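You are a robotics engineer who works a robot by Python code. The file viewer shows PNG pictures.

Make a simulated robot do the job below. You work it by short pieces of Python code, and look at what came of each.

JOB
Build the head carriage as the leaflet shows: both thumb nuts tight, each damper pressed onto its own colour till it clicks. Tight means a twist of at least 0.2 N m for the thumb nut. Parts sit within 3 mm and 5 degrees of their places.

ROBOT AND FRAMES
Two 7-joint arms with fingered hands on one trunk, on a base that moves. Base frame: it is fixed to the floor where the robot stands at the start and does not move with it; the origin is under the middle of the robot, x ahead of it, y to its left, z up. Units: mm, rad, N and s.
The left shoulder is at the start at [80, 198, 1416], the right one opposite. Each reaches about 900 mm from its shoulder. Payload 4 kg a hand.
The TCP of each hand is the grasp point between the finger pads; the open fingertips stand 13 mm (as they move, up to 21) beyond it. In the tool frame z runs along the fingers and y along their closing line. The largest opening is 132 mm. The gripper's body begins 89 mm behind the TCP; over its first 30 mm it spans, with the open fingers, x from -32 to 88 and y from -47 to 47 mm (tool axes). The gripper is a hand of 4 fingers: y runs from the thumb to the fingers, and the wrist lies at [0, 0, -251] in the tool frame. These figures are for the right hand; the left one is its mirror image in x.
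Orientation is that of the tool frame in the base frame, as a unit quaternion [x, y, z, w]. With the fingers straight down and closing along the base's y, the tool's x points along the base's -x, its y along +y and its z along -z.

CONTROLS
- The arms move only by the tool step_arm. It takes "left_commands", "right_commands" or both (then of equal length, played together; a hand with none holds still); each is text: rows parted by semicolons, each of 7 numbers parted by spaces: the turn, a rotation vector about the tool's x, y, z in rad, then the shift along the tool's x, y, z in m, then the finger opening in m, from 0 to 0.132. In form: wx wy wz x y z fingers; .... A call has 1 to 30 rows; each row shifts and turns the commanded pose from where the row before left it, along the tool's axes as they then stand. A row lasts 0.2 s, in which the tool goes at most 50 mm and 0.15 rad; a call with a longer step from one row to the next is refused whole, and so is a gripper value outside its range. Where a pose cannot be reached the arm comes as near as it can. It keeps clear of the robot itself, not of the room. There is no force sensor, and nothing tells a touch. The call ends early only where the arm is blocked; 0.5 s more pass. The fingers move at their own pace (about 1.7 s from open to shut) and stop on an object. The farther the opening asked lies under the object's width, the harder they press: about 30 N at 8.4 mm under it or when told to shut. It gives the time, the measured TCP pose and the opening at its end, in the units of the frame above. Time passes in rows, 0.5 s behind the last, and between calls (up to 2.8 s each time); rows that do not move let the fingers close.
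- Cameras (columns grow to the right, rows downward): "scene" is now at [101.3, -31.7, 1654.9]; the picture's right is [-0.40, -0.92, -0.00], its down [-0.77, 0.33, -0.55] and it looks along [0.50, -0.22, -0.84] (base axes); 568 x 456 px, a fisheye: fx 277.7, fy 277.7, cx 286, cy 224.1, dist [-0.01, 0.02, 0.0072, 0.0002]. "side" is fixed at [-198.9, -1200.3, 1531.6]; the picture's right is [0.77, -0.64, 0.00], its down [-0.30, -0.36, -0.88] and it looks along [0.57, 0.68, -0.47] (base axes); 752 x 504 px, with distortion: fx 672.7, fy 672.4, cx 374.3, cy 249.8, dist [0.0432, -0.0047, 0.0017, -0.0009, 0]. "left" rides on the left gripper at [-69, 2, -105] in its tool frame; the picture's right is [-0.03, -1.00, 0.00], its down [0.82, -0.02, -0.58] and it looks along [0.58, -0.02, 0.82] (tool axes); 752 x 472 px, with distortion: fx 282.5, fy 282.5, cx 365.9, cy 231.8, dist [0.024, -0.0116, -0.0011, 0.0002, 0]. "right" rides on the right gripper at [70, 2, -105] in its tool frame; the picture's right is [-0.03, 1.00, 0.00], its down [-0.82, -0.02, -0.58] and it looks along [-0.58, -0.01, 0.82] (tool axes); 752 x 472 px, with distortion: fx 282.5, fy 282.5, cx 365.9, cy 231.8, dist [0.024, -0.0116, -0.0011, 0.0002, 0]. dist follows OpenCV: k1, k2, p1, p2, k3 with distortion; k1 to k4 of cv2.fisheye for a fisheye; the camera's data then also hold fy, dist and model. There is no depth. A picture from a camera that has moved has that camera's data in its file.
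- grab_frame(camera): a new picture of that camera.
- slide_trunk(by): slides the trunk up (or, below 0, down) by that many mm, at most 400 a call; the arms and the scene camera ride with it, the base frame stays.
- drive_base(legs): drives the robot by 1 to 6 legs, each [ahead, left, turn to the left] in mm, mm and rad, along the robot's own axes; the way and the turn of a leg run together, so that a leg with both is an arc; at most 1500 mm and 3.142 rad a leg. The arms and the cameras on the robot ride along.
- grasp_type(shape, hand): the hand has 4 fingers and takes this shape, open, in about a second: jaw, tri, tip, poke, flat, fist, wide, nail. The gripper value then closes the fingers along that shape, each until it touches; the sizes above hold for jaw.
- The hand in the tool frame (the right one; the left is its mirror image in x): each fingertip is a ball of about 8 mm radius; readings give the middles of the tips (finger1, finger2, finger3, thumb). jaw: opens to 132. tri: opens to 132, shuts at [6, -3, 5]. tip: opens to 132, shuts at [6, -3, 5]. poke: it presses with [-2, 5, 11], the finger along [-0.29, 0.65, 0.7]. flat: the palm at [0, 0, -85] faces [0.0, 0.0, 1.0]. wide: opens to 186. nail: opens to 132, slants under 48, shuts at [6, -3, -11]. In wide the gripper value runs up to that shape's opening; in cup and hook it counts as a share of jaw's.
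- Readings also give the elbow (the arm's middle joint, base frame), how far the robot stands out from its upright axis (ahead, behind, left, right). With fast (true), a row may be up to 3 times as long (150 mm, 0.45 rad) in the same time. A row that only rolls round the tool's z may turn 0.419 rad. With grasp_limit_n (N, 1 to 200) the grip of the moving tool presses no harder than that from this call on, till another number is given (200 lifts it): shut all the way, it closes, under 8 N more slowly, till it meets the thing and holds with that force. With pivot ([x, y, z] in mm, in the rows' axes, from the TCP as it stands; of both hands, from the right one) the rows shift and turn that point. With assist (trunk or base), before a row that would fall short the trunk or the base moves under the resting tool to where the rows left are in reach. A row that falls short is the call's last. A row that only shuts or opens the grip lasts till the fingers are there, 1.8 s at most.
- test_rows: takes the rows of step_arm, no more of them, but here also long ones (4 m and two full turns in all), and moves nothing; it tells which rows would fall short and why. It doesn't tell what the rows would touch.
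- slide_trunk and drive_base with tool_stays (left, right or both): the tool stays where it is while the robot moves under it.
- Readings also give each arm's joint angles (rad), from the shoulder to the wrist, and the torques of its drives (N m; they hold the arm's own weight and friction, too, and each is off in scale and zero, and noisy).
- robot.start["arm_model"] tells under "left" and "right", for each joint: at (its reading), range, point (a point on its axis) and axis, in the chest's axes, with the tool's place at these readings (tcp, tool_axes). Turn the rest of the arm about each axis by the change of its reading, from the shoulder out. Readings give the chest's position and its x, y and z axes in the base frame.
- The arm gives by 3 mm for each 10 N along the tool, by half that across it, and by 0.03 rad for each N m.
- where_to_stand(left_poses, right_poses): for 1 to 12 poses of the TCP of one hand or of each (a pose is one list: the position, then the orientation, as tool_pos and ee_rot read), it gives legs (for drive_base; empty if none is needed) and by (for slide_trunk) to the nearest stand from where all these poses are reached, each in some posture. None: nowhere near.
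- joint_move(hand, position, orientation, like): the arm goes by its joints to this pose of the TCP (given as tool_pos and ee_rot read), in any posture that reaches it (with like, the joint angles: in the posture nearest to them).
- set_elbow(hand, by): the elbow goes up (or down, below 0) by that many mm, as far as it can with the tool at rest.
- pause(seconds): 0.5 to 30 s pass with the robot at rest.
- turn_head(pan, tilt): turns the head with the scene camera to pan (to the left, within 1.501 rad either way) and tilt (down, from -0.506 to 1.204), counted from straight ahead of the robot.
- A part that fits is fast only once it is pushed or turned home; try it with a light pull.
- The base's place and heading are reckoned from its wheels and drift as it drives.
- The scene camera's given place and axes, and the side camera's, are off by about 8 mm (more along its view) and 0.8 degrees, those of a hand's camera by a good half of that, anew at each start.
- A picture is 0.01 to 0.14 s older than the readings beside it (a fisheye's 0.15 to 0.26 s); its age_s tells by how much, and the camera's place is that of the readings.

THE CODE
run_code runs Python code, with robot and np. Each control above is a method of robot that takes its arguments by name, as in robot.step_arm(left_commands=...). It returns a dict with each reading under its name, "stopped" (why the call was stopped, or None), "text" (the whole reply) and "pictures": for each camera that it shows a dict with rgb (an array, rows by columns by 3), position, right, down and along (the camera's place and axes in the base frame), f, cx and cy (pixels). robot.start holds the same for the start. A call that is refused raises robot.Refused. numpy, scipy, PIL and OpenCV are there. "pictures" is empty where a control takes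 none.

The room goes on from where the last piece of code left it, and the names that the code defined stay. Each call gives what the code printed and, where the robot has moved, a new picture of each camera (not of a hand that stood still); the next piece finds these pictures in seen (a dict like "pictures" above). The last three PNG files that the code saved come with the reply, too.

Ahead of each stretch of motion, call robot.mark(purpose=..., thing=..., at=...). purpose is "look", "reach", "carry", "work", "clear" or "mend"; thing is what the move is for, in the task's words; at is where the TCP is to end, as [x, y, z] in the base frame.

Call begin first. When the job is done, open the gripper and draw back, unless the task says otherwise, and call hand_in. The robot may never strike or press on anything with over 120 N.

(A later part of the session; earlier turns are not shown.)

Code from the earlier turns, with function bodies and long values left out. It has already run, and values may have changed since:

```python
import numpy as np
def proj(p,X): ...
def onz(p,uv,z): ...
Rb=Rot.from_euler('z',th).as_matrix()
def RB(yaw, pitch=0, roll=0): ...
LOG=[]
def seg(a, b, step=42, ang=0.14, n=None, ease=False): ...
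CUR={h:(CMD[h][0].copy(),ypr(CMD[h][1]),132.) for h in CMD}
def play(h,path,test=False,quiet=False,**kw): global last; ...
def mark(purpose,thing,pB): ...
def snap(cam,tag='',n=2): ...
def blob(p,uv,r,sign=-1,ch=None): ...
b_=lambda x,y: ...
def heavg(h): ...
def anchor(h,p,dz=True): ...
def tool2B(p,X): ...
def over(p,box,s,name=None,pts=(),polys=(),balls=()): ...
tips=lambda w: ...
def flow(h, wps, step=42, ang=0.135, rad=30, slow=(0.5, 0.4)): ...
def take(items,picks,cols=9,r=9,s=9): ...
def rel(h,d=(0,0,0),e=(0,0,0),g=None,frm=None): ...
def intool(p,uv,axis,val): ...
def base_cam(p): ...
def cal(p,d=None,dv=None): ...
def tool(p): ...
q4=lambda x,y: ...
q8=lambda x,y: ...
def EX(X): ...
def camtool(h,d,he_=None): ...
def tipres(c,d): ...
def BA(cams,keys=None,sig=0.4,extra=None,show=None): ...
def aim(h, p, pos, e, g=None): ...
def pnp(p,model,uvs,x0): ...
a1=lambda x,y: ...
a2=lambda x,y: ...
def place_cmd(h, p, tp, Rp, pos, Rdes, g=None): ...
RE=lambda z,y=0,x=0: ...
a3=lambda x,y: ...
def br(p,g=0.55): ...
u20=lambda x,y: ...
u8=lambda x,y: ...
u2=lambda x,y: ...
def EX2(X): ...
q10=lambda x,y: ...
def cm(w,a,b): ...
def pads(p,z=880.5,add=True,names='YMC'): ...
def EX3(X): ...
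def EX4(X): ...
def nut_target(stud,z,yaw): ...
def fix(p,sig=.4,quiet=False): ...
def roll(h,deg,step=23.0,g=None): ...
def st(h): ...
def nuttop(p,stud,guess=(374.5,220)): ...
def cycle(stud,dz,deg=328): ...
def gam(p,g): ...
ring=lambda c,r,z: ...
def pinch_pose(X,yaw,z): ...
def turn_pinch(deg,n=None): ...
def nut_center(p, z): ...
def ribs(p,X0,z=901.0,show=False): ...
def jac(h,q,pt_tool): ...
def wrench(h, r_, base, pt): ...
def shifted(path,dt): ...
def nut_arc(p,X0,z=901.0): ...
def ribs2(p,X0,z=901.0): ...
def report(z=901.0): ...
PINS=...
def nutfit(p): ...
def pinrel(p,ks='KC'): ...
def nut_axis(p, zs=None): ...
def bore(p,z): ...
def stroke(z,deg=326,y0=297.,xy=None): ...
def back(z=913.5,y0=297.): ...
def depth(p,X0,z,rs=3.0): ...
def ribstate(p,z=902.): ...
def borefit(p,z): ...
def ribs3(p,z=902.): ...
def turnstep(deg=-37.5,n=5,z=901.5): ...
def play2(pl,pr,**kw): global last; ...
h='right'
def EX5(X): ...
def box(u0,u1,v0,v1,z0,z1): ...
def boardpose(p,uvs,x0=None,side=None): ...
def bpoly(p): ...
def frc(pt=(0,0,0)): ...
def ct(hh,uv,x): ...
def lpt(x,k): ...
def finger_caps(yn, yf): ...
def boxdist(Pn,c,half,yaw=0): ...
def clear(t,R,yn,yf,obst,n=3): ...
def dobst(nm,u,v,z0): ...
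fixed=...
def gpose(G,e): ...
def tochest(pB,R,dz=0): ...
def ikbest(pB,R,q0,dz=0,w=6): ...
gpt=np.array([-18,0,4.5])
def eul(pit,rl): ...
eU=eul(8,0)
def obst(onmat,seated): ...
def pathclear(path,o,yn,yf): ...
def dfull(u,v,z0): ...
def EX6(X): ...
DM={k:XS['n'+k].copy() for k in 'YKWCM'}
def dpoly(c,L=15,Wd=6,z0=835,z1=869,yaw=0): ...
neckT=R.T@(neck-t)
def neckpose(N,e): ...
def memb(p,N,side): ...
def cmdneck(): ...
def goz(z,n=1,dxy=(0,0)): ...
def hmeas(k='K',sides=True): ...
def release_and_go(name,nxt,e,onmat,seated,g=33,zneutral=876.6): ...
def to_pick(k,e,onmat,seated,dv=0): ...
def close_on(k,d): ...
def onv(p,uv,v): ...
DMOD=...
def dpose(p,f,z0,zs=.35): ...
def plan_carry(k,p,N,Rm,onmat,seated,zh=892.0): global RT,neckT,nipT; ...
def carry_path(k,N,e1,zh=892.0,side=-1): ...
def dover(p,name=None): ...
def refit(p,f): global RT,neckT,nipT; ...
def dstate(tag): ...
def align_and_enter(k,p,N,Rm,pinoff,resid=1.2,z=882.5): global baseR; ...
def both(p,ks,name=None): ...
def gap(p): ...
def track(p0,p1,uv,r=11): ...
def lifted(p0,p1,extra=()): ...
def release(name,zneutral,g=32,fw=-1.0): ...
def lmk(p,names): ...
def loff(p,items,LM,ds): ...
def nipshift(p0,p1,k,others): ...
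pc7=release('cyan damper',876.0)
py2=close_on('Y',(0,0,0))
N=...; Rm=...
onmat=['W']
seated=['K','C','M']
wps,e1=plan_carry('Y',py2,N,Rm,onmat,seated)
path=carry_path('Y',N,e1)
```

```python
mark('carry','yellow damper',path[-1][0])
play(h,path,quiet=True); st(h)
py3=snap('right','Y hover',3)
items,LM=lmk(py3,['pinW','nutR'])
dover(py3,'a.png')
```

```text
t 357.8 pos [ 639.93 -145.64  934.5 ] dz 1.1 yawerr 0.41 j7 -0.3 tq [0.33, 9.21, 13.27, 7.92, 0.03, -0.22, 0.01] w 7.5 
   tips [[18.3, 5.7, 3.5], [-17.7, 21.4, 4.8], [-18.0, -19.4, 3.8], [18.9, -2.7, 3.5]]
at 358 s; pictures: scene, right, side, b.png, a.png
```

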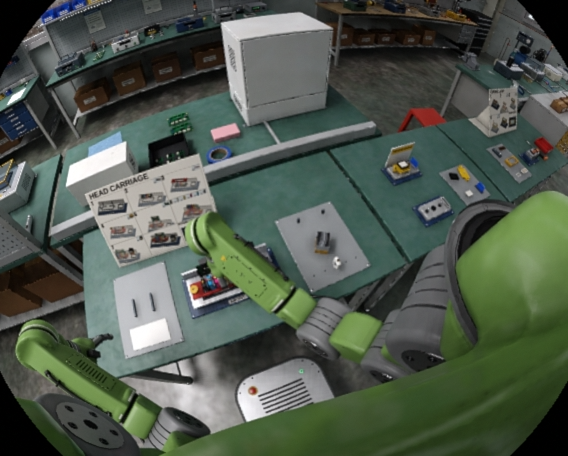

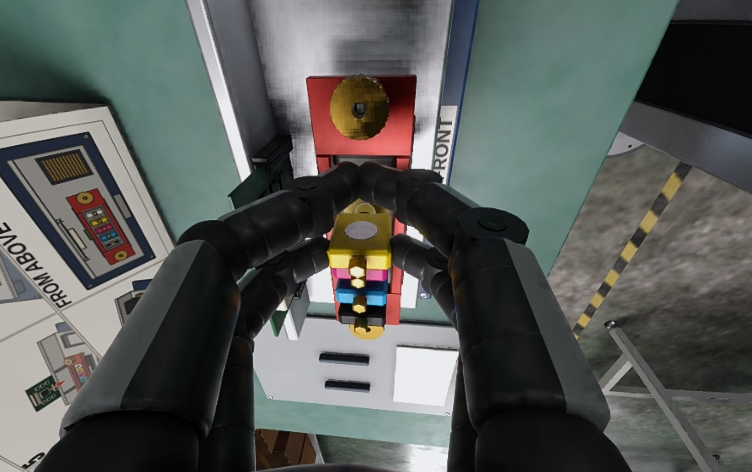

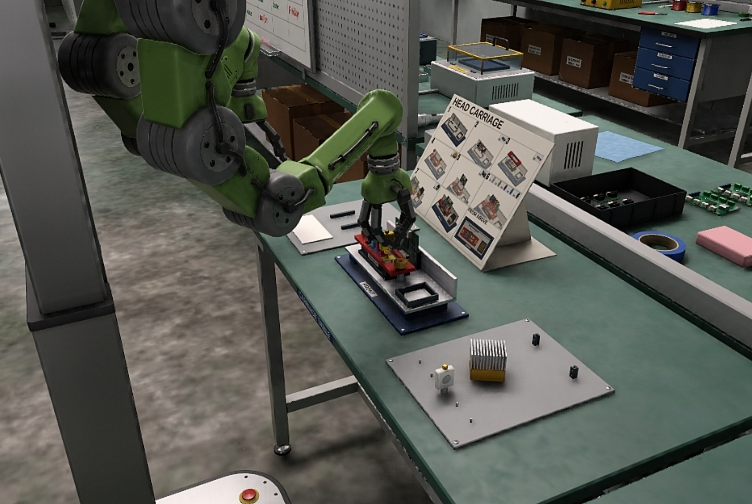

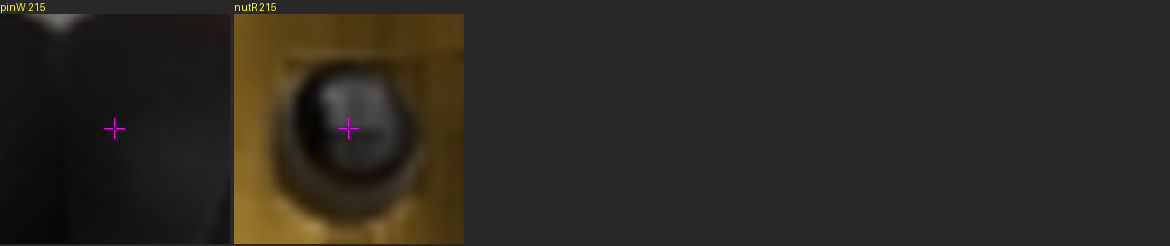

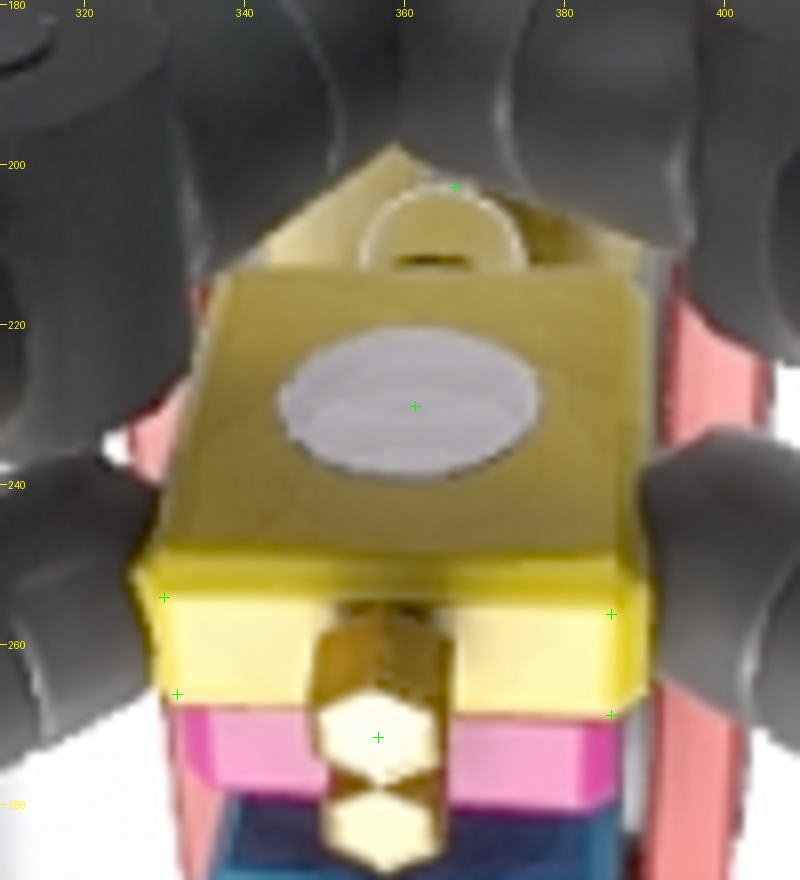

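```python
N,Rm=refit(py3,{'nip':(356.6,271.7),'mem':(360.8,229.6),'neck':(364.9,202.9),'ln':(330,254.1),'rn':(386,255.4),'rf':(386,268.8),'lf':(331.5,267.2)})
items,LM=lmk(py3,['nutR','nipM','nipC','nipK','nutL'])
```

```text
damper [ 640.61 -127.5   892.98    0.8    -1.44    0.06] +- [0.2 0.3 0.3 0.5 0.3 0.3] rms 0.84
at 358 s; pictures: b.png
```

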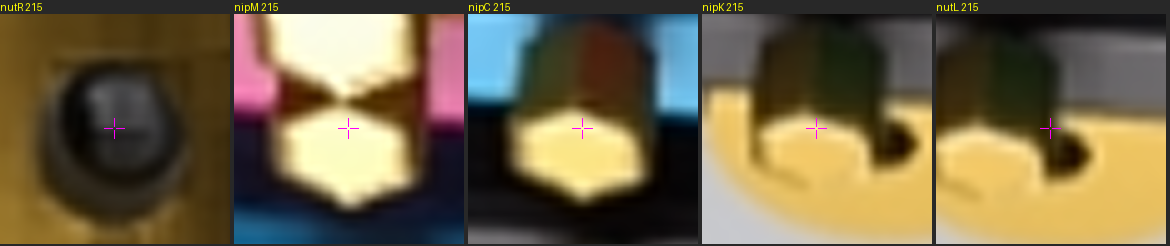

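```python
po_=loff(py3,items,LM,[(0,1.4),(-.1,2.7),(-.1,2.6),(-.1,2.5),(.5,2.5)]); print(po_)
po2=loff(py3,items,LM,[(0,1.4),(-.1,2.7),None,None,None]); print(po2)
```

```text
landmark offsets [[0.02, 0.58, 0.0], [0.13, 1.99, 0.0], [0.14, 2.22, 0.0], [0.14, 2.45, 0.0], [-0.32, 3.03, 0.0]]
[0.02 2.05 0.  ]
landmark offsets [[0.02, 0.58, 0.0], [0.13, 1.99, 0.0]]
[0.08 1.28 0.  ]
at 358 s; pictures: none, as the robot has not moved
```

```python
mark('carry','yellow damper',[641,-145,925])
py4,N4,F4=align_and_enter('Y',py3,N,Rm,np.array([0.05,0.65,0]),resid=1.2)
```

```text
Y hover t 357.8 neck [ 640.7 -127.5  892.9] cmd [ 642.3 -127.9  892.2] F [0. 0. 0.] mem shift px [-0.2  0.3] tips [[-17.7, 21.4, 4.8], [-18.0, -19.4, 3.8]]
to (array([ 643.05, -145.82,  929.94]), array([88.72,  4.74, -0.72]), 0)
Y on t 359.7 neck [ 642.1 -126.7  882.4] cmd [ 643.2 -127.5  881.7] F [ 2.5  0.7 -2.2] mem shift px [0.3 0.4] tips [[-17.7, 21.4, 4.8], [-18.2, -18.1, 4.0]]
at 360 s; pictures: scene, right, side
```

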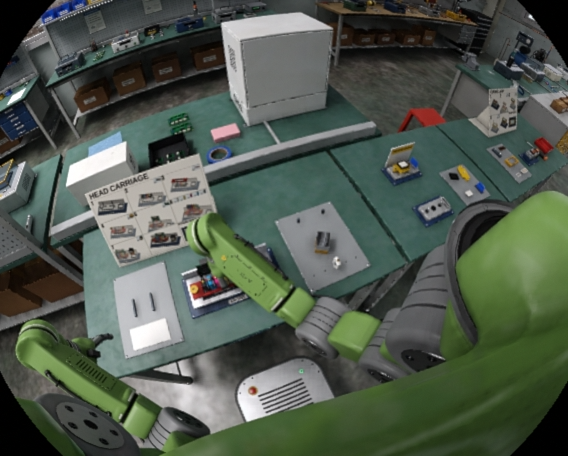

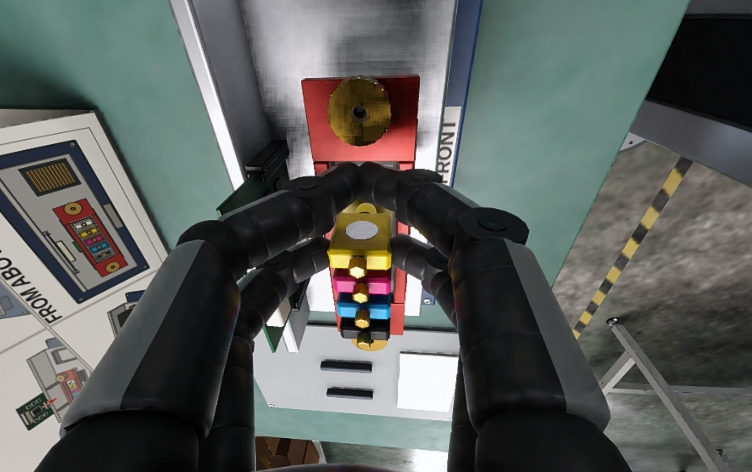

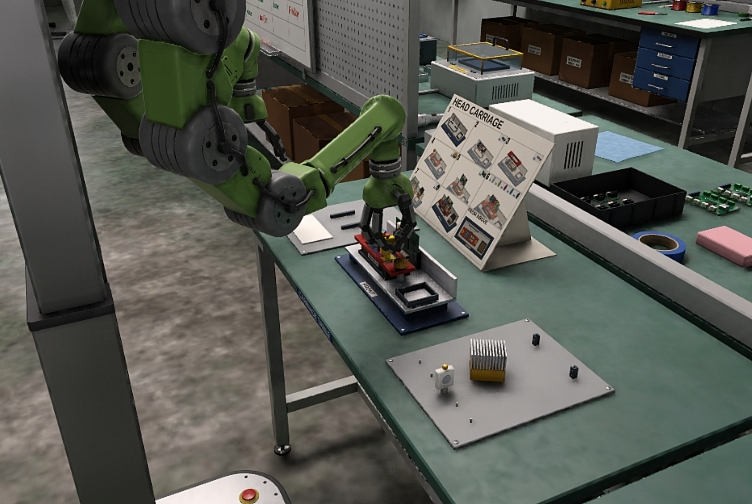

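```python
mark('work','yellow damper',CUR[h][0]+[0,0,-15])
goz(875,n=2); py5,_,_=dstate('Y seat')
dover(py5,'a.png')
```

```text
Y seat t 360.7 neck [ 641.6 -127.3  878.5] cmd [ 643.2 -127.5  875. ] F [ 2.9  1.1 -7.8] mem shift px [-0.1  1.6] tips [[-17.4, 21.2, 3.9], [-18.2, -18.1, 4.0]]
at 361 s; pictures: scene, right, side, a.png
```

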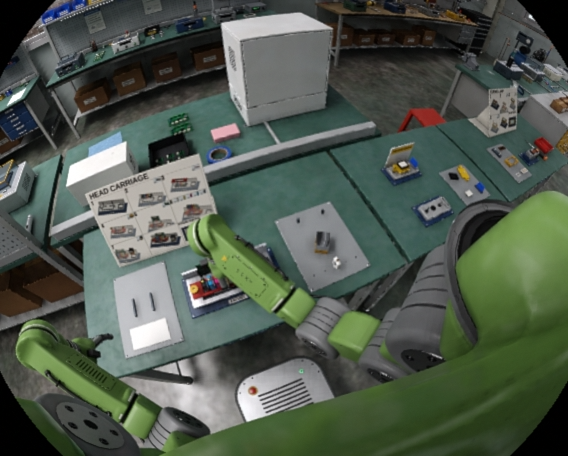

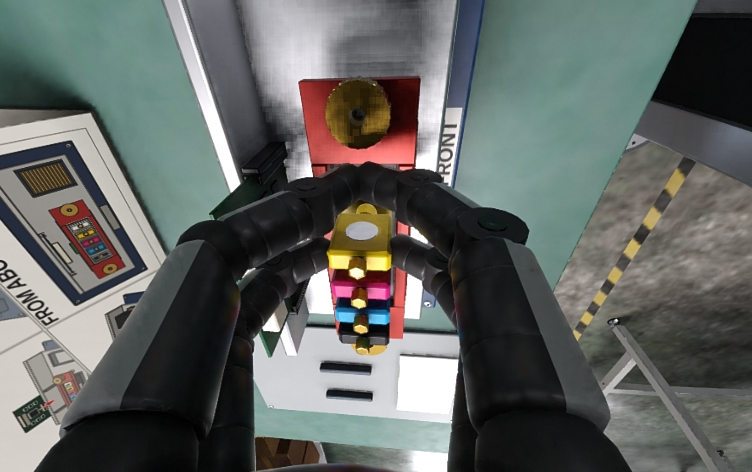

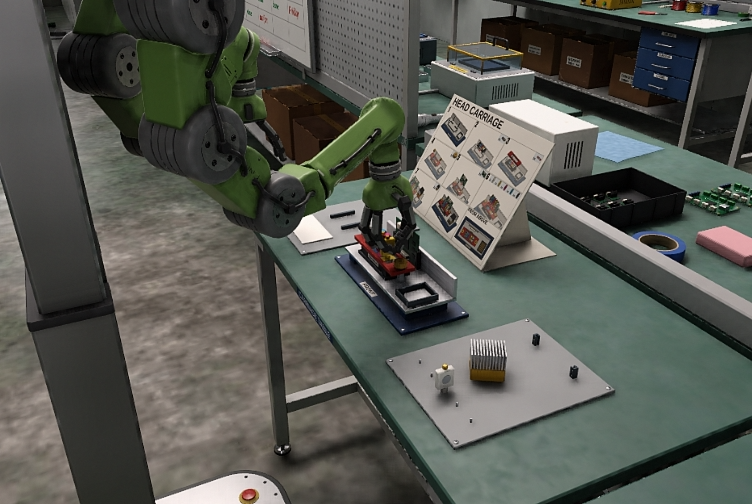

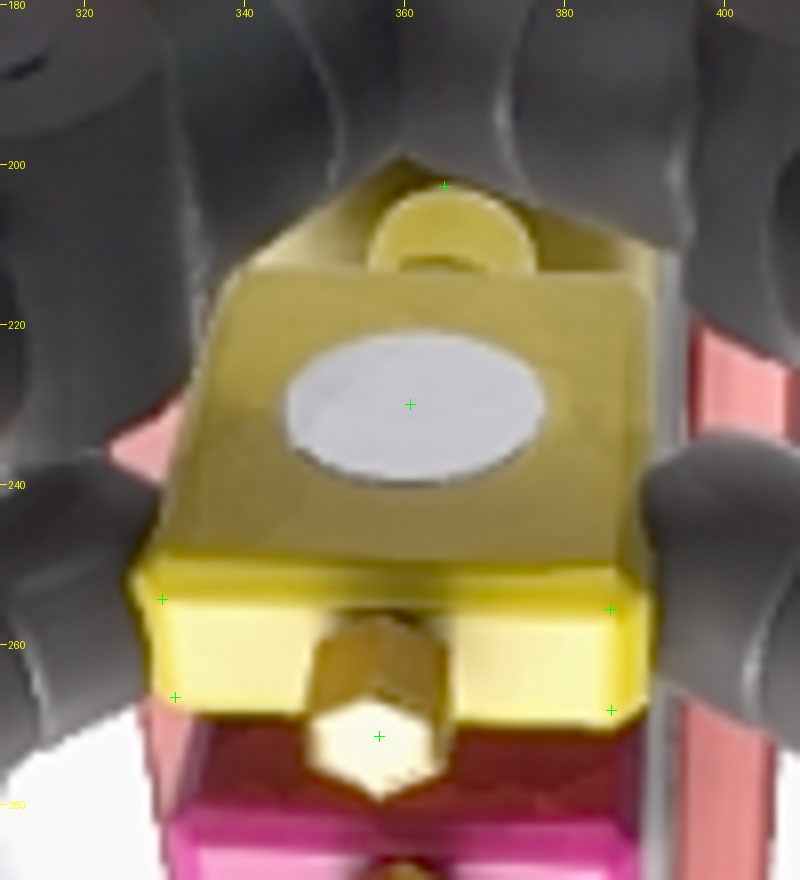

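```python
goz(866.5,n=2); py6,_,_=dstate('Y press')
goz(876.6,n=2); py7,_,_=dstate('Y ease')
goz(878.2); py8,_,_=dstate('Y pull')
nipshift(py7,py8,'Y',['M','C','K'])
```

```text
Y press t 363.5 neck [ 642.9 -126.5  877.4] cmd [ 643.2 -127.5  866.5] F [  4.9   3.3 -22.9] mem shift px [0.  2.4] tips [[-18.2, 19.6, 4.3], [-17.8, -17.8, 3.0]]
Y ease t 364.5 neck [ 642.  -126.7  879.1] cmd [ 643.2 -127.5  876.6] F [ 3.   0.3 -4.9] mem shift px [0.1 2.6] tips [[-18.0, 20.6, 4.1], [-18.1, -18.1, 4.7]]
Y pull t 365.4 neck [ 641.7 -128.   879.1] cmd [ 643.2 -127.5  878.2] F [-0.3 -1.   0.9] mem shift px [-0.4  2.6] tips [[-18.0, 20.6, 4.1], [-18.1, -18.1, 4.7]]
  apparent v shifts {'Y': np.float64(-0.39), 'M': np.float64(-0.32), 'C': np.float64(-0.3), 'K': np.float64(-0.25)} rise of Y -0.11
at 366 s; pictures: scene, side
```

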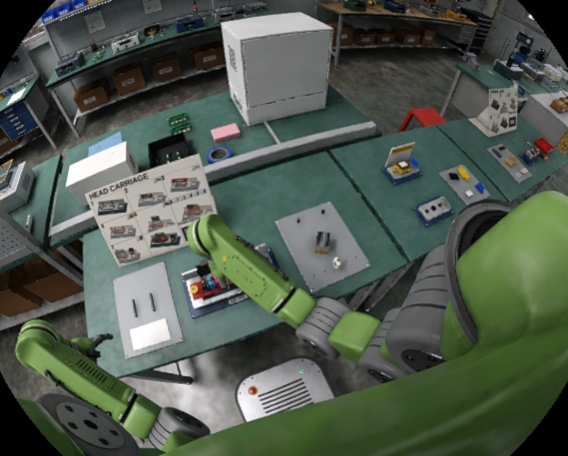

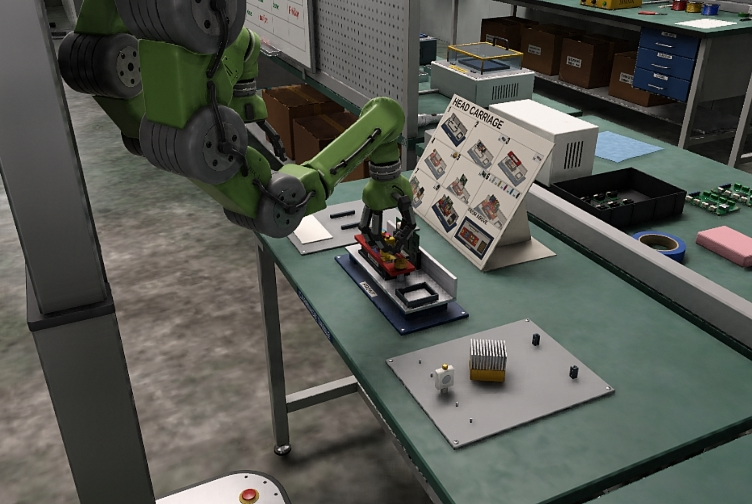

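```python
goz(879.1); py9,_,_=dstate('Y pull2')
nipshift(py7,py9,'Y',['M','C','K']); nipshift(py8,py9,'Y',['M','C','K'])
```

```text
Y pull2 t 367.8 neck [ 641.7 -128.1  879.2] cmd [ 643.2 -127.5  879.1] F [-0.2 -0.9  0.5] mem shift px [-0.5  2.5] tips [[-18.0, 20.6, 4.1], [-18.1, -18.1, 4.7]]
  apparent v shifts {'Y': np.float64(-0.45), 'M': np.float64(-0.33), 'C': np.float64(-0.31), 'K': np.float64(-0.26)} rise of Y -0.16
  apparent v shifts {'Y': np.float64(-0.06), 'M': np.float64(-0.02), 'C': np.float64(-0.01), 'K': np.float64(-0.03)} rise of Y -0.05
at 368 s; pictures: scene, side
```

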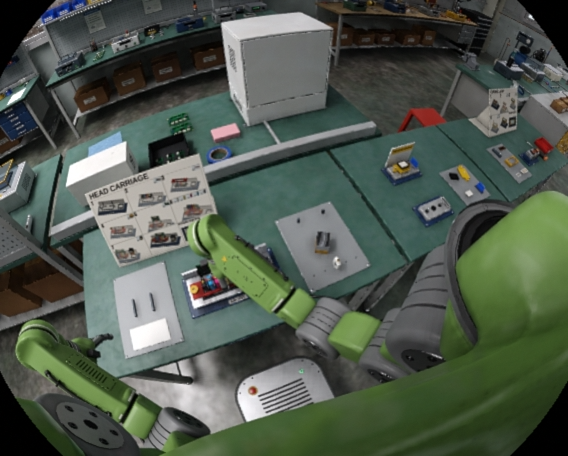

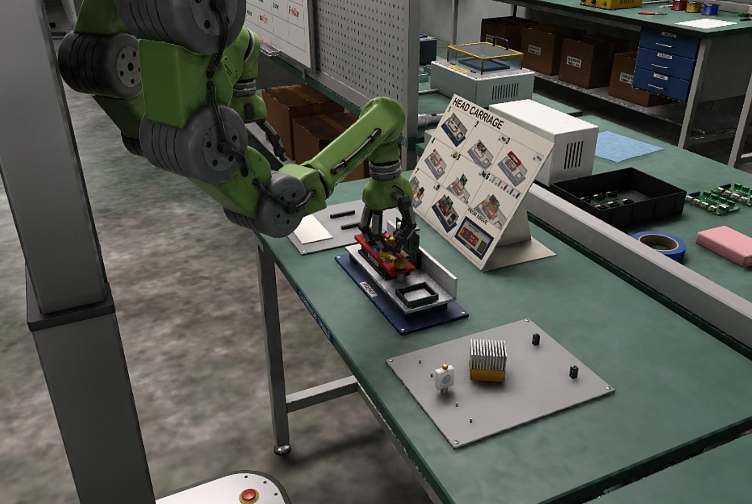

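```python
b=None
for p in LOG[-75:]:
    if p['cam']!='right': continue
    r=p['r']
    if 'hover' in p['tag']: b=np.array(r['right_joint torques'])
    if b is None: continue
    t,R=tool(p); w,s_,_=wrench('right',r,b,tuple(neckT)); F=Rb.T@np.array(r['chest axes']).T@w[:3]
    print(p['id'],p['tag'],r['clock'],(t+R@neckT).round(1),F.round(1),np.round(r['right_joint angles'],4).tolist(), np.round(r['chest'],1) if 'chest' in r else '')
```

```text
190 M hover 299.6 [ 572.8 -556.8  852.3] [0. 0. 0.] [0.703, -0.33, 0.777, 1.304, 2.56, 2.018, -1.361] 
191 M open 300.8 [ 573.1 -557.1  827.5] [-0.4  0.1  0.3] [0.705, -0.304, 0.71, 1.278, 2.615, 1.915, -1.316] 
192 M grip 306.5 [ 572.  -557.2  825.6] [0.6 0.2 0.4] [0.705, -0.307, 0.709, 1.279, 2.616, 1.911, -1.314] 
193 M over 310.5 [ 641.5 -106.7  893.7] [-0.3 -1.2  2. ] [-0.559, -0.096, 0.667, 1.295, 2.311, 2.192, -0.222] 
194 M hover 310.5 [ 641.5 -106.7  893.7] [0. 0. 0.] [-0.559, -0.096, 0.667, 1.295, 2.311, 2.192, -0.222] 
195 M on 311.6 [ 641.5 -106.8  882.8] [ 0.9  1.1 -1.6] [-0.555, -0.066, 0.641, 1.258, 2.323, 2.18, -0.208] 
196 M seat 312.5 [ 641.1 -106.7  878.4] [ 0.3 -0.4 -3. ] [-0.553, -0.059, 0.628, 1.253, 2.337, 2.162, -0.197] 
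197 M press 313.4 [ 641.5 -106.4  877.2] [  2.5   1.6 -18.5] [-0.55, -0.058, 0.616, 1.258, 2.356, 2.14, -0.185] 
198 M ease 314.1 [ 641.1 -106.5  877.9] [-0.2 -1.  -2.8] [-0.553, -0.063, 0.628, 1.258, 2.337, 2.164, -0.197] 
199 M pull 314.5 [ 640.3 -106.6  878.2] [-2.4 -2.5  2.2] [-0.555, -0.065, 0.63, 1.257, 2.332, 2.166, -0.197] 
200 released magenta damper 316.5 [ 639.3 -106.9  900.6] [-0.1 -0.2 -0.7] [-0.557, -0.086, 0.691, 1.274, 2.278, 2.253, -0.253] 
201 C hover 319.9 [ 571.  -518.4  853.4] [0. 0. 0.] [0.613, -0.403, 0.752, 1.421, 2.538, 2.032, -1.279] 
202 C open 321.0 [ 572.4 -516.3  824.2] [ 1.1 -0.2 -0.4] [0.614, -0.365, 0.679, 1.379, 2.601, 1.925, -1.23] 
203 C grip 326.7 [ 572.1 -518.2  825.5] [ 1.5 -0.   0.2] [0.618, -0.363, 0.681, 1.377, 2.599, 1.929, -1.236] 
204 C over 331.1 [643.9 -90.6 938.5] [1.5 1.1 1.4] [-0.592, -0.042, 0.742, 1.265, 2.161, 2.407, -0.335] 
205 C near 334.9 [641.4 -89.3 890.5] [0.9 0.5 2.1] [-0.607, -0.005, 0.597, 1.26, 2.264, 2.225, -0.183] 
206 C on 337.9 [641.4 -88.4 881.2] [1.6 1.2 1.7] [-0.609, 0.005, 0.569, 1.255, 2.288, 2.187, -0.155] 
207 C seat 338.8 [641.4 -88.5 876.9] [ 1.9  0.4 -1.3] [-0.607, 0.005, 0.56, 1.253, 2.299, 2.171, -0.147] 
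208 C press 339.8 [642.5 -88.2 875.1] [  3.6   2.1 -18.4] [-0.604, 0.01, 0.548, 1.255, 2.32, 2.147, -0.134] 
209 C ease 342.8 [643.  -89.  876.9] [-0.2 -1.7  2.9] [-0.607, 0.003, 0.562, 1.257, 2.297, 2.176, -0.15] 
210 C pull 343.6 [642.5 -88.9 877.9] [-0.8 -3.4  6.8] [-0.607, 0.005, 0.564, 1.253, 2.293, 2.178, -0.152] 
211 released cyan damper 345.9 [640.3 -89.1 899.8] [0.7 0.3 2.1] [-0.611, -0.014, 0.623, 1.267, 2.238, 2.264, -0.206] 
212 Y hover 348.3 [ 572.4 -396.1  850.9] [0. 0. 0.] [0.258, -0.524, 0.665, 1.641, 2.503, 2.025, -0.927] 
213 Y open 349.3 [ 573.1 -396.8  826. ] [0.2 0.2 0.5] [0.257, -0.492, 0.606, 1.604, 2.55, 1.929, -0.876] 
214 Y grip 354.9 [ 572.1 -397.3  826.3] [ 0.6 -0.1  2.2] [0.257, -0.494, 0.606, 1.604, 2.55, 1.929, -0.878] 
215 Y hover 357.8 [ 640.6 -127.5  893. ] [0. 0. 0.] [-0.518, -0.082, 0.621, 1.328, 2.274, 2.246, -0.3] 
216 Y hover 357.8 [ 640.7 -127.5  892.9] [0. 0. 0.] [-0.518, -0.082, 0.621, 1.328, 2.274, 2.246, -0.3] 
217 Y on 359.7 [ 642.1 -126.7  882.4] [ 2.5  0.7 -2.2] [-0.511, -0.061, 0.592, 1.311, 2.307, 2.215, -0.271] 
218 Y seat 360.7 [ 641.6 -127.3  878.5] [ 2.9  1.1 -7.8] [-0.51, -0.058, 0.578, 1.311, 2.323, 2.19, -0.257] 
219 Y press 363.5 [ 642.9 -126.5  877.4] [  4.9   3.3 -22.9] [-0.506, -0.056, 0.567, 1.316, 2.342, 2.166, -0.244] 
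220 Y ease 364.5 [ 642.  -126.7  879.1] [ 3.   0.3 -4.9] [-0.508, -0.061, 0.579, 1.316, 2.323, 2.192, -0.258] 
221 Y pull 365.4 [ 641.7 -128.   879.1] [-0.3 -1.   0.9] [-0.511, -0.061, 0.581, 1.314, 2.316, 2.197, -0.26] 
222 Y pull2 367.8 [ 641.7 -128.1  879.2] [-0.2 -0.9  0.5] [-0.511, -0.061, 0.581, 1.314, 2.314, 2.197, -0.258]
at 368 s; pictures: none, as the robot has not moved
```

```python
pyr=release('yellow damper',876.8)
onmat=['W']; seated=['K','C','M','Y']
if pyr is not None:
    path=to_pick('W',eU,onmat,seated)
    print(path[-1])
```

```text
open tips [[17.6, 24.1, 5.4], [-18.3, 23.9, 5.0], [-18.0, -21.8, 5.8], [17.4, -23.9, 5.2]] 32.4
anchor shift [-1.82 -0.02  0.82] [0.35 0.26 0.21]
11 [((11.9, 'W', 'far1dist'), 10), ((21.0, 'Wnip', 'far1dist'), 9)]
(array([ 570.19, -495.74,  892.96]), array([90.,  8.,  0.]), 38)
at 370 s; pictures: scene, right, side
```

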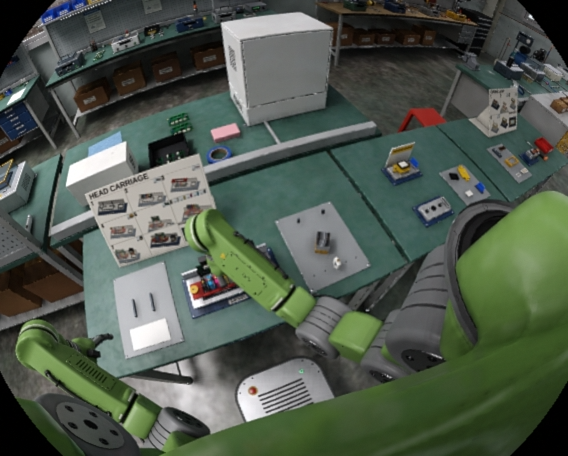

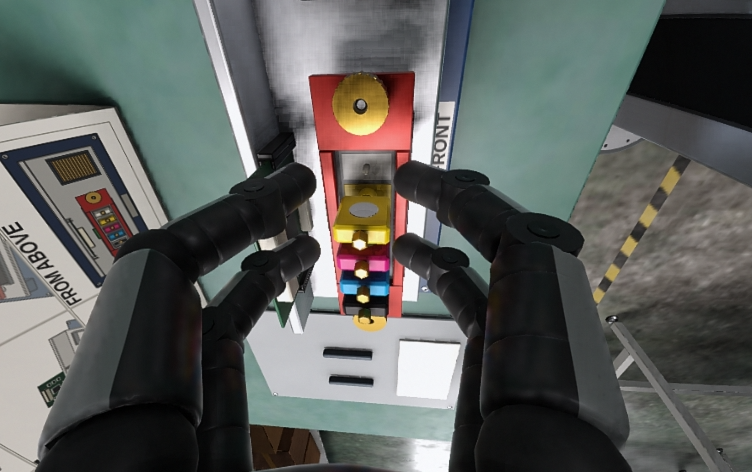

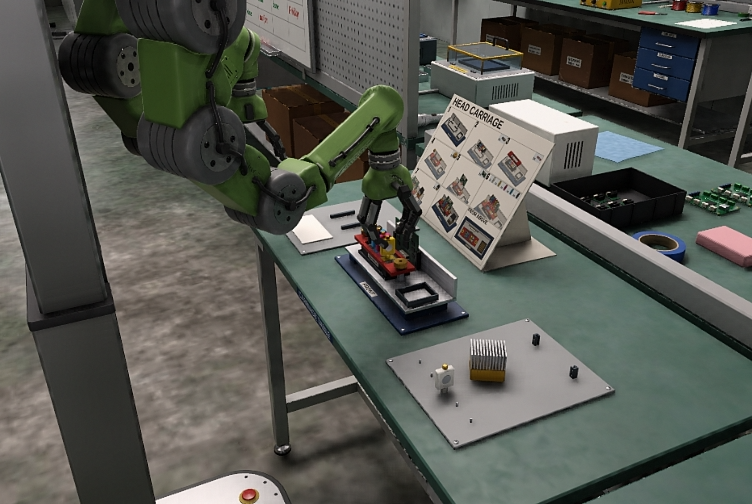

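```python
mark('reach','white damper',path[-1][0]+[0,0,-26])
play(h,path,quiet=True); st(h)
pw0=snap('right','W hover',3)
uv=proj(cal(pw0),DM['W'])[0]
over(gam(pw0,.8),(uv[0]-60,uv[1]-50,uv[0]+60,uv[1]+50),7,'a.png',pts=[DM['W']])
t,R=tool(pw0); print(fixed.keys())
gW=gpose([DM['W'][0]-.4,DM['W'][1]-.4,862.2],eU)[0]
print(pathclear(seg(CUR[h],(gW,eU,38),n=4),obst(onmat,seated),27,27))
```

```text
t 373.4 pos [ 570.32 -495.44  892.9 ] dz -0.1 yawerr 0.21 j7 -1.187 tq [-0.19, 4.81, 10.48, 8.24, 0.16, -0.2, 0.07] w 38.4 
   tips [[18.5, 26.8, 4.0], [-18.3, 26.1, 4.6], [-17.9, -26.8, 6.1], [17.4, -27.0, 4.5]]
Traceback (most recent call last):
  File "code197", line 5, in <module>
    over(gam(pw0,.8),(uv[0]-60,uv[1]-50,uv[0]+60,uv[1]+50),7,'a.png',pts=[DM['W']])
    ~~~~^^^^^^^^^^^^^^^^^^^^^^^^^^^^^^^^^^^^^^^^^^^^^^^^^^^^^^^^^^^^^^^^^^^^^^^^^^^
  File "code19", line 5, in over
    x0,y0,x1,y1=box; I=Image.fromarray(p['rgb'][y0:y1,x0:x1]).resize(((x1-x0)*s,(y1-y0)*s),Image.BICUBIC); D=ImageDraw.Draw(I); c=cal(p)
                                       ~~~~~~~~^^^^^^^^^^^^^
TypeError: slice indices must be integers or None or have an __index__ method
at 373 s; pictures: scene, right, side
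```

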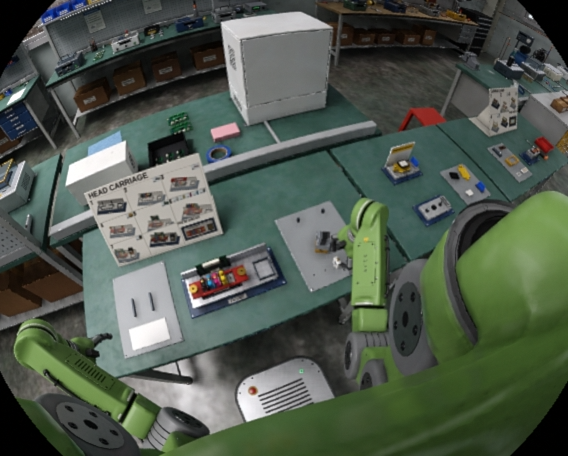

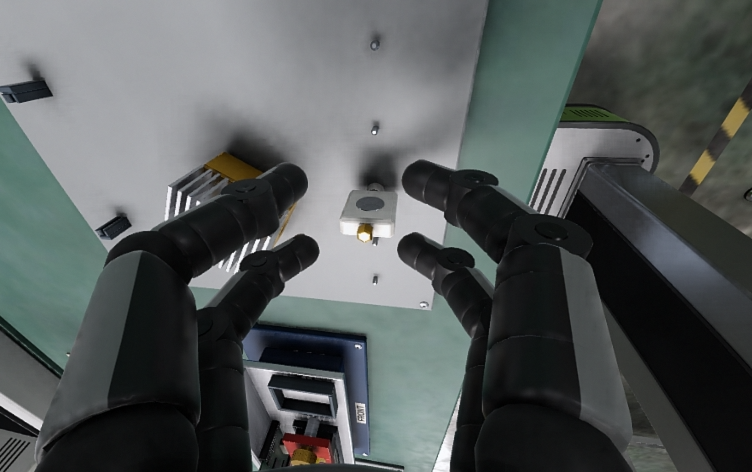

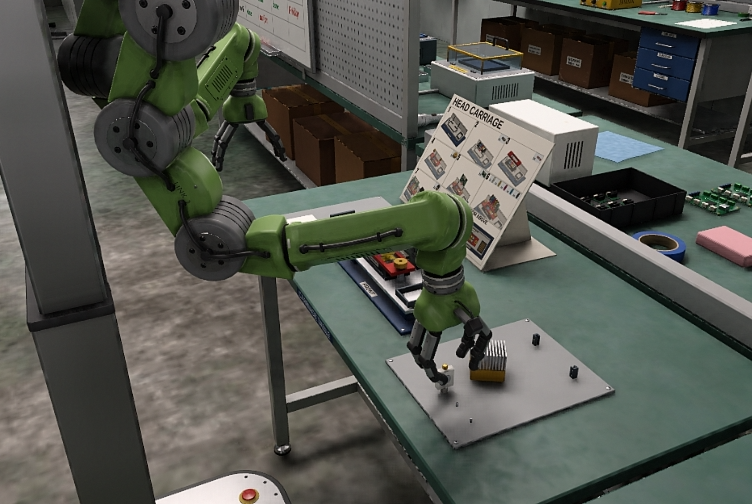

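```python
u0,v0=uv.astype(int)
over(gam(pw0,.8),(u0-60,v0-60,u0+60,v0+40),7,'a.png',pts=[DM['W']])
print(fixed.keys())
gW=gpose([DM['W'][0]-.4,DM['W'][1]-.4,862.2],eU)[0]
print(pathclear(seg(CUR[h],(gW,eU,38),n=4),obst([],seated),27,27))
uvb=blob(pw0,tuple(uv),8,sign=1,ch=[1,.8,-.5]); print(uvb,uv,onz(cal(pw0),uvb,876.2)-DM['W'])
uvb=blob(pw0,tuple(uv),8,sign=1,ch=[1,.6,-1.6]); print(uvb,uv,onz(cal(pw0),uvb,876.2)-DM['W'])
```

```text
dict_keys(['lamp', 'board', 'conn', 'wall', 'nutL', 'nutR'])
[((5.9, 'lamp', 'far-1mid'), 3), ((9.3, 'lamp', 'far-1mid'), 2)]
(363.64144909008417, 237.16278423712416) [362.82 234.15] [-0.38  1.93 -0.03]
(364.5357680449565, 229.52537030153283) [362.82 234.15] [-0.96 -3.   -0.03]
at 373 s; pictures: a.png
```

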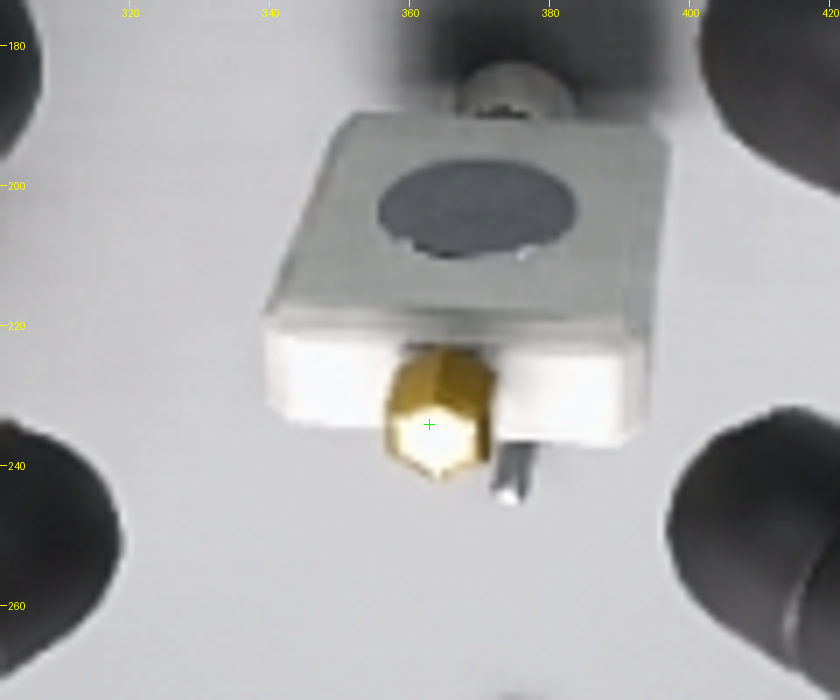

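```python
X=onz(cal(pw0),uv+[.7,1.9],876.2); print(X-DM['W'])
anchor(h,pw0); g_=gpose([X[0]-.4,(X[1]+DM['W'][1])/2-.4,862.2],eU)[0]
play(h,seg(CUR[h],(g_,eU,CUR[h][2]),n=4,ease=True),quiet=True)
pw1=snap('right','W open',3); t,R=tool(pw1); gp_=t+R@gpt; print('grip pt',(gp_-[DM['W'][0],DM['W'][1],862.3]).round(2))
over(gam(pw1,.6),(290,180,430,290),7,'a.png',pts=[DM['W']])
```

```text
[-0.33  1.22 -0.03]
anchor shift [0.45 0.38 0.42] [0.13 0.25 0.03]
grip pt [-1.3  -0.17 -0.49]
at 375 s; pictures: scene, right, side, a.png
```

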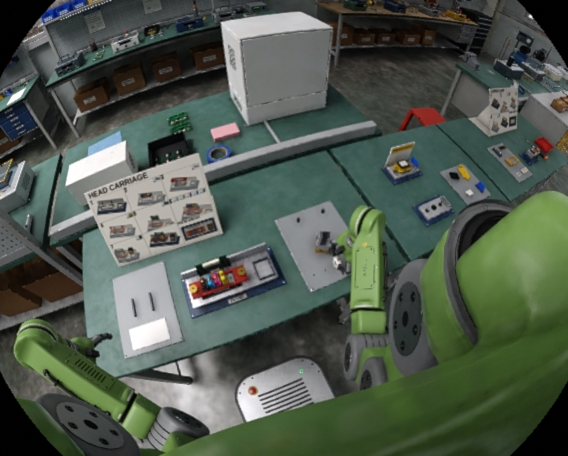

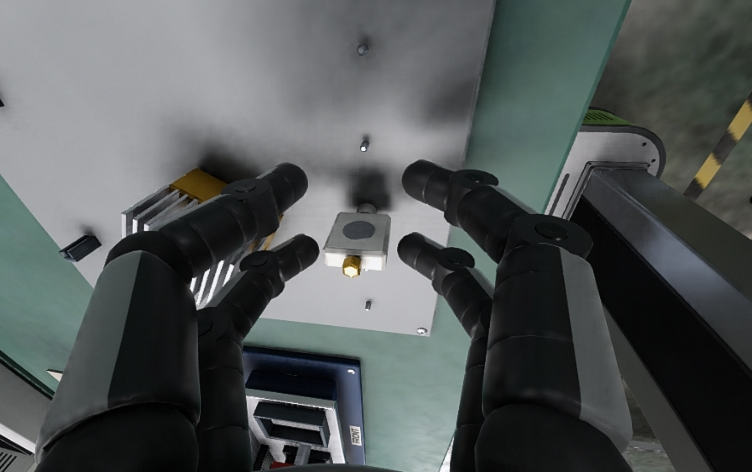

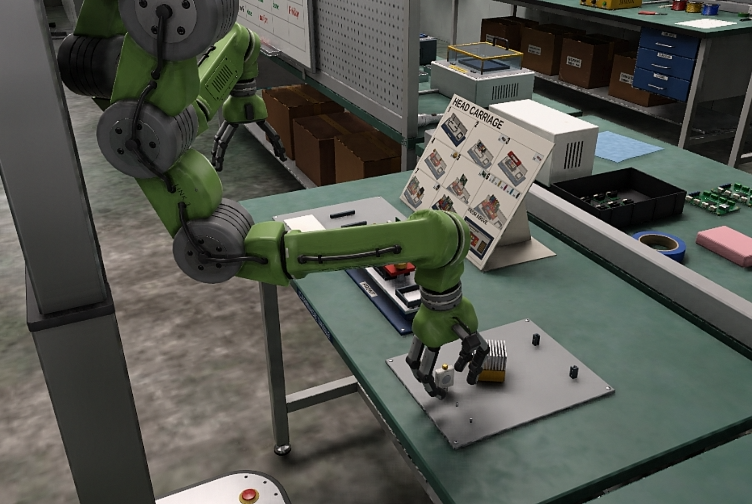

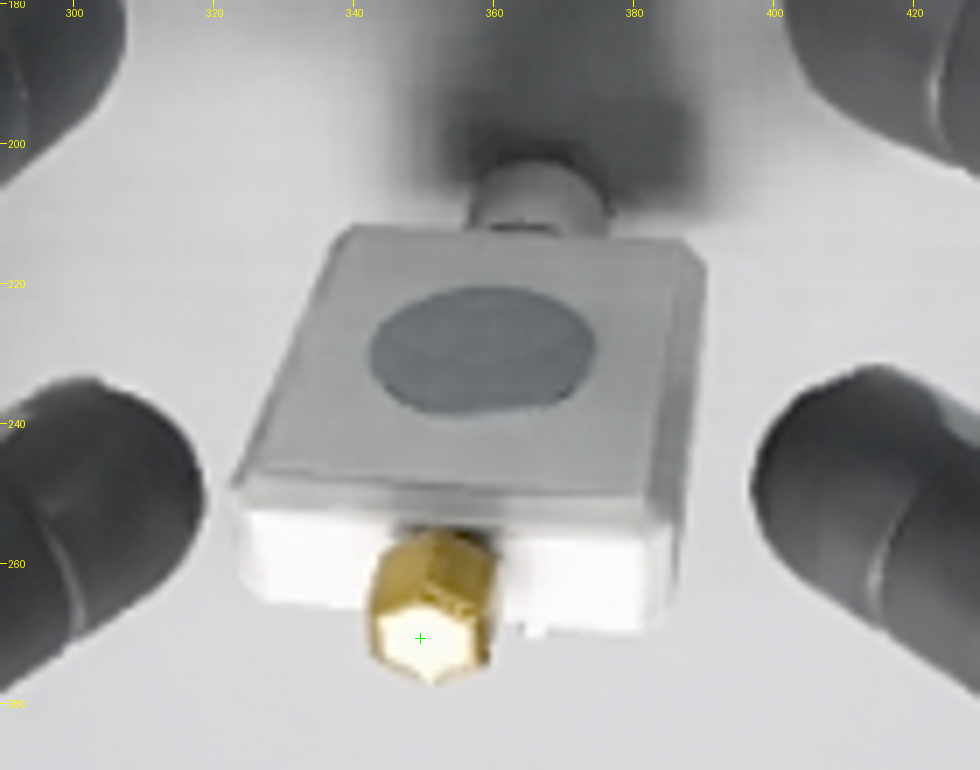

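```python
pw2=close_on('W',(0,0,0))
over(gam(pw2,1.3),(310,185,410,290),8,'a.png')
```

```text
t 380.2 pos [ 568.33 -495.35  865.4 ] dz -1.3 yawerr 0.21 j7 -1.141 tq [0.13, 5.98, 11.47, 8.27, 0.25, -0.22, 0.07] w 8.7 
   tips [[18.1, 6.1, 4.4], [-18.0, 20.2, 4.9], [-17.6, -19.2, 3.9], [17.4, -3.0, 2.1]]
at 380 s; pictures: scene, right, side, a.png
```

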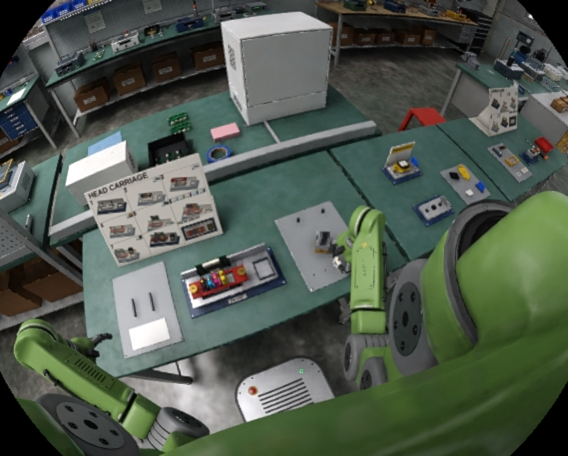

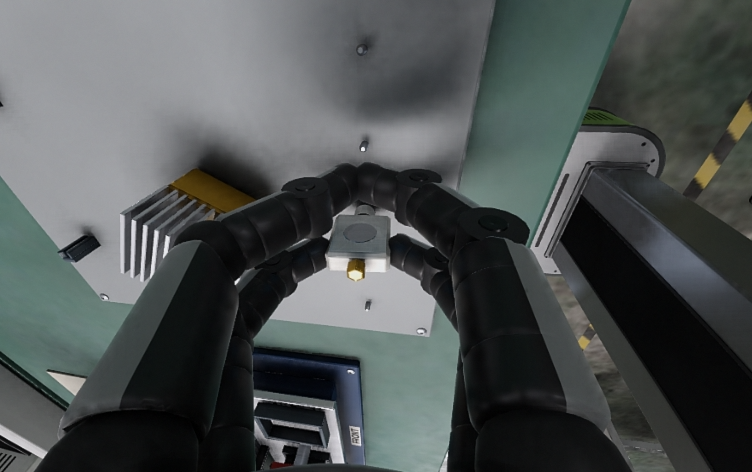

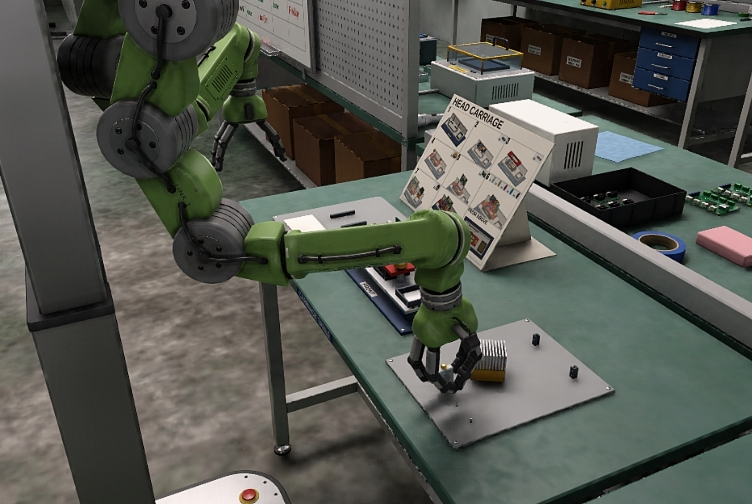

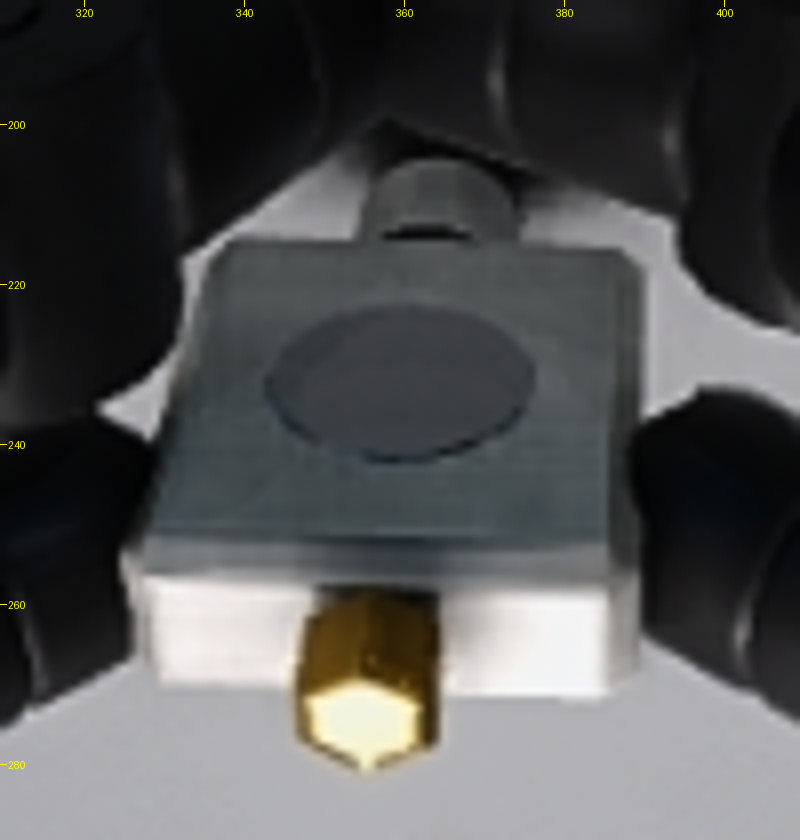

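```python
N,Rm=dpose(pw2,{'nip':(355.0,274.9),'mem':(359.6,232.4),'neck':(364.5,204.4),'ln':(328.4,256.8),'rn':(385.2,258.3),'rf':(385.2,271.5),'lf':(329.8,270.1)},825.4,.5)
onmat=[]; seated=['K','C','M','Y']
wps,e1=plan_carry('W',pw2,N,Rm,onmat,seated)
path=carry_path('W',N,e1); print(len(path),pathclear(path,obst(onmat,seated),4,19.5), neckT)
for q in path: print(q[0].round(1),(q[0]+RB(*q[1])@neckT*0).round(0) if 0 else '',q[1].round(1))
fin=(neckpose([PINS['W'][0],PINS['W'][1],877],e1),e1,0); print(pathclear([fin],obst([],[]),4,19.5))
```

```text
damper [ 570.86 -476.78  826.54    1.37   -3.68    0.28] +- [0.2 0.3 0.4 0.5 0.3 0.4] rms 1.02
anchor shift [-0.87 -0.35 -0.5 ] [0.14 0.18 0.03]
place ypr [88.77  4.5  -0.45]
12 [((7.2, 'Yseat', 'far1dist'), 11), ((13.8, 'Yseat', 'far1dist'), 10)] [-19.09   3.34  39.54]
[ 568.6 -495.9  876.1]  [90.1  8.2  0. ]
[ 569.1 -493.7  915.7]  [90.1  8.1  0. ]
[ 576.8 -460.7  931.8]  [89.9  7.7 -0. ]
[ 585.8 -422.2  936.4]  [89.7  7.1 -0.1]
[ 594.7 -383.7  940.9]  [89.5  6.6 -0.2]
[ 603.7 -345.2  945.5]  [89.3  6.  -0.3]
[ 612.7 -306.6  950.1]  [89.1  5.4 -0.3]
[ 621.6 -268.1  954.7]  [88.9  4.9 -0.4]
[ 629.9 -229.3  957.2]  [88.8  4.5 -0.4]
[ 636.8 -190.1  956.3]  [88.8  4.5 -0.4]
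[ 640.9 -168.1  943.6]  [88.8  4.5 -0.4]
[ 641.4 -166.6  931.8]  [88.8  4.5 -0.4]
[((4.4, 'nutR', 'near1dist'), 0)]
at 380 s; pictures: none, as the robot has not moved
```

```python
mark('carry','white damper',path[-1][0])
play(h,path,quiet=True); st(h)
pw3=snap('right','W hover',3)
items,LM=lmk(pw3,['nipY','nipM','nipC','nipK','nutL'])
dover(pw3,'a.png')
```

```text
t 384.0 pos [ 644.13 -168.74  931.  ] dz -0.8 yawerr -0.45 j7 -0.36 tq [0.3, 9.57, 12.57, 7.36, 0.02, -0.15, 0.02] w 8.6 
   tips [[18.1, 6.1, 4.4], [-18.0, 20.2, 4.9], [-17.6, -19.2, 3.9], [17.4, -3.0, 2.1]]
at 384 s; pictures: scene, right, side, b.png, a.png
```

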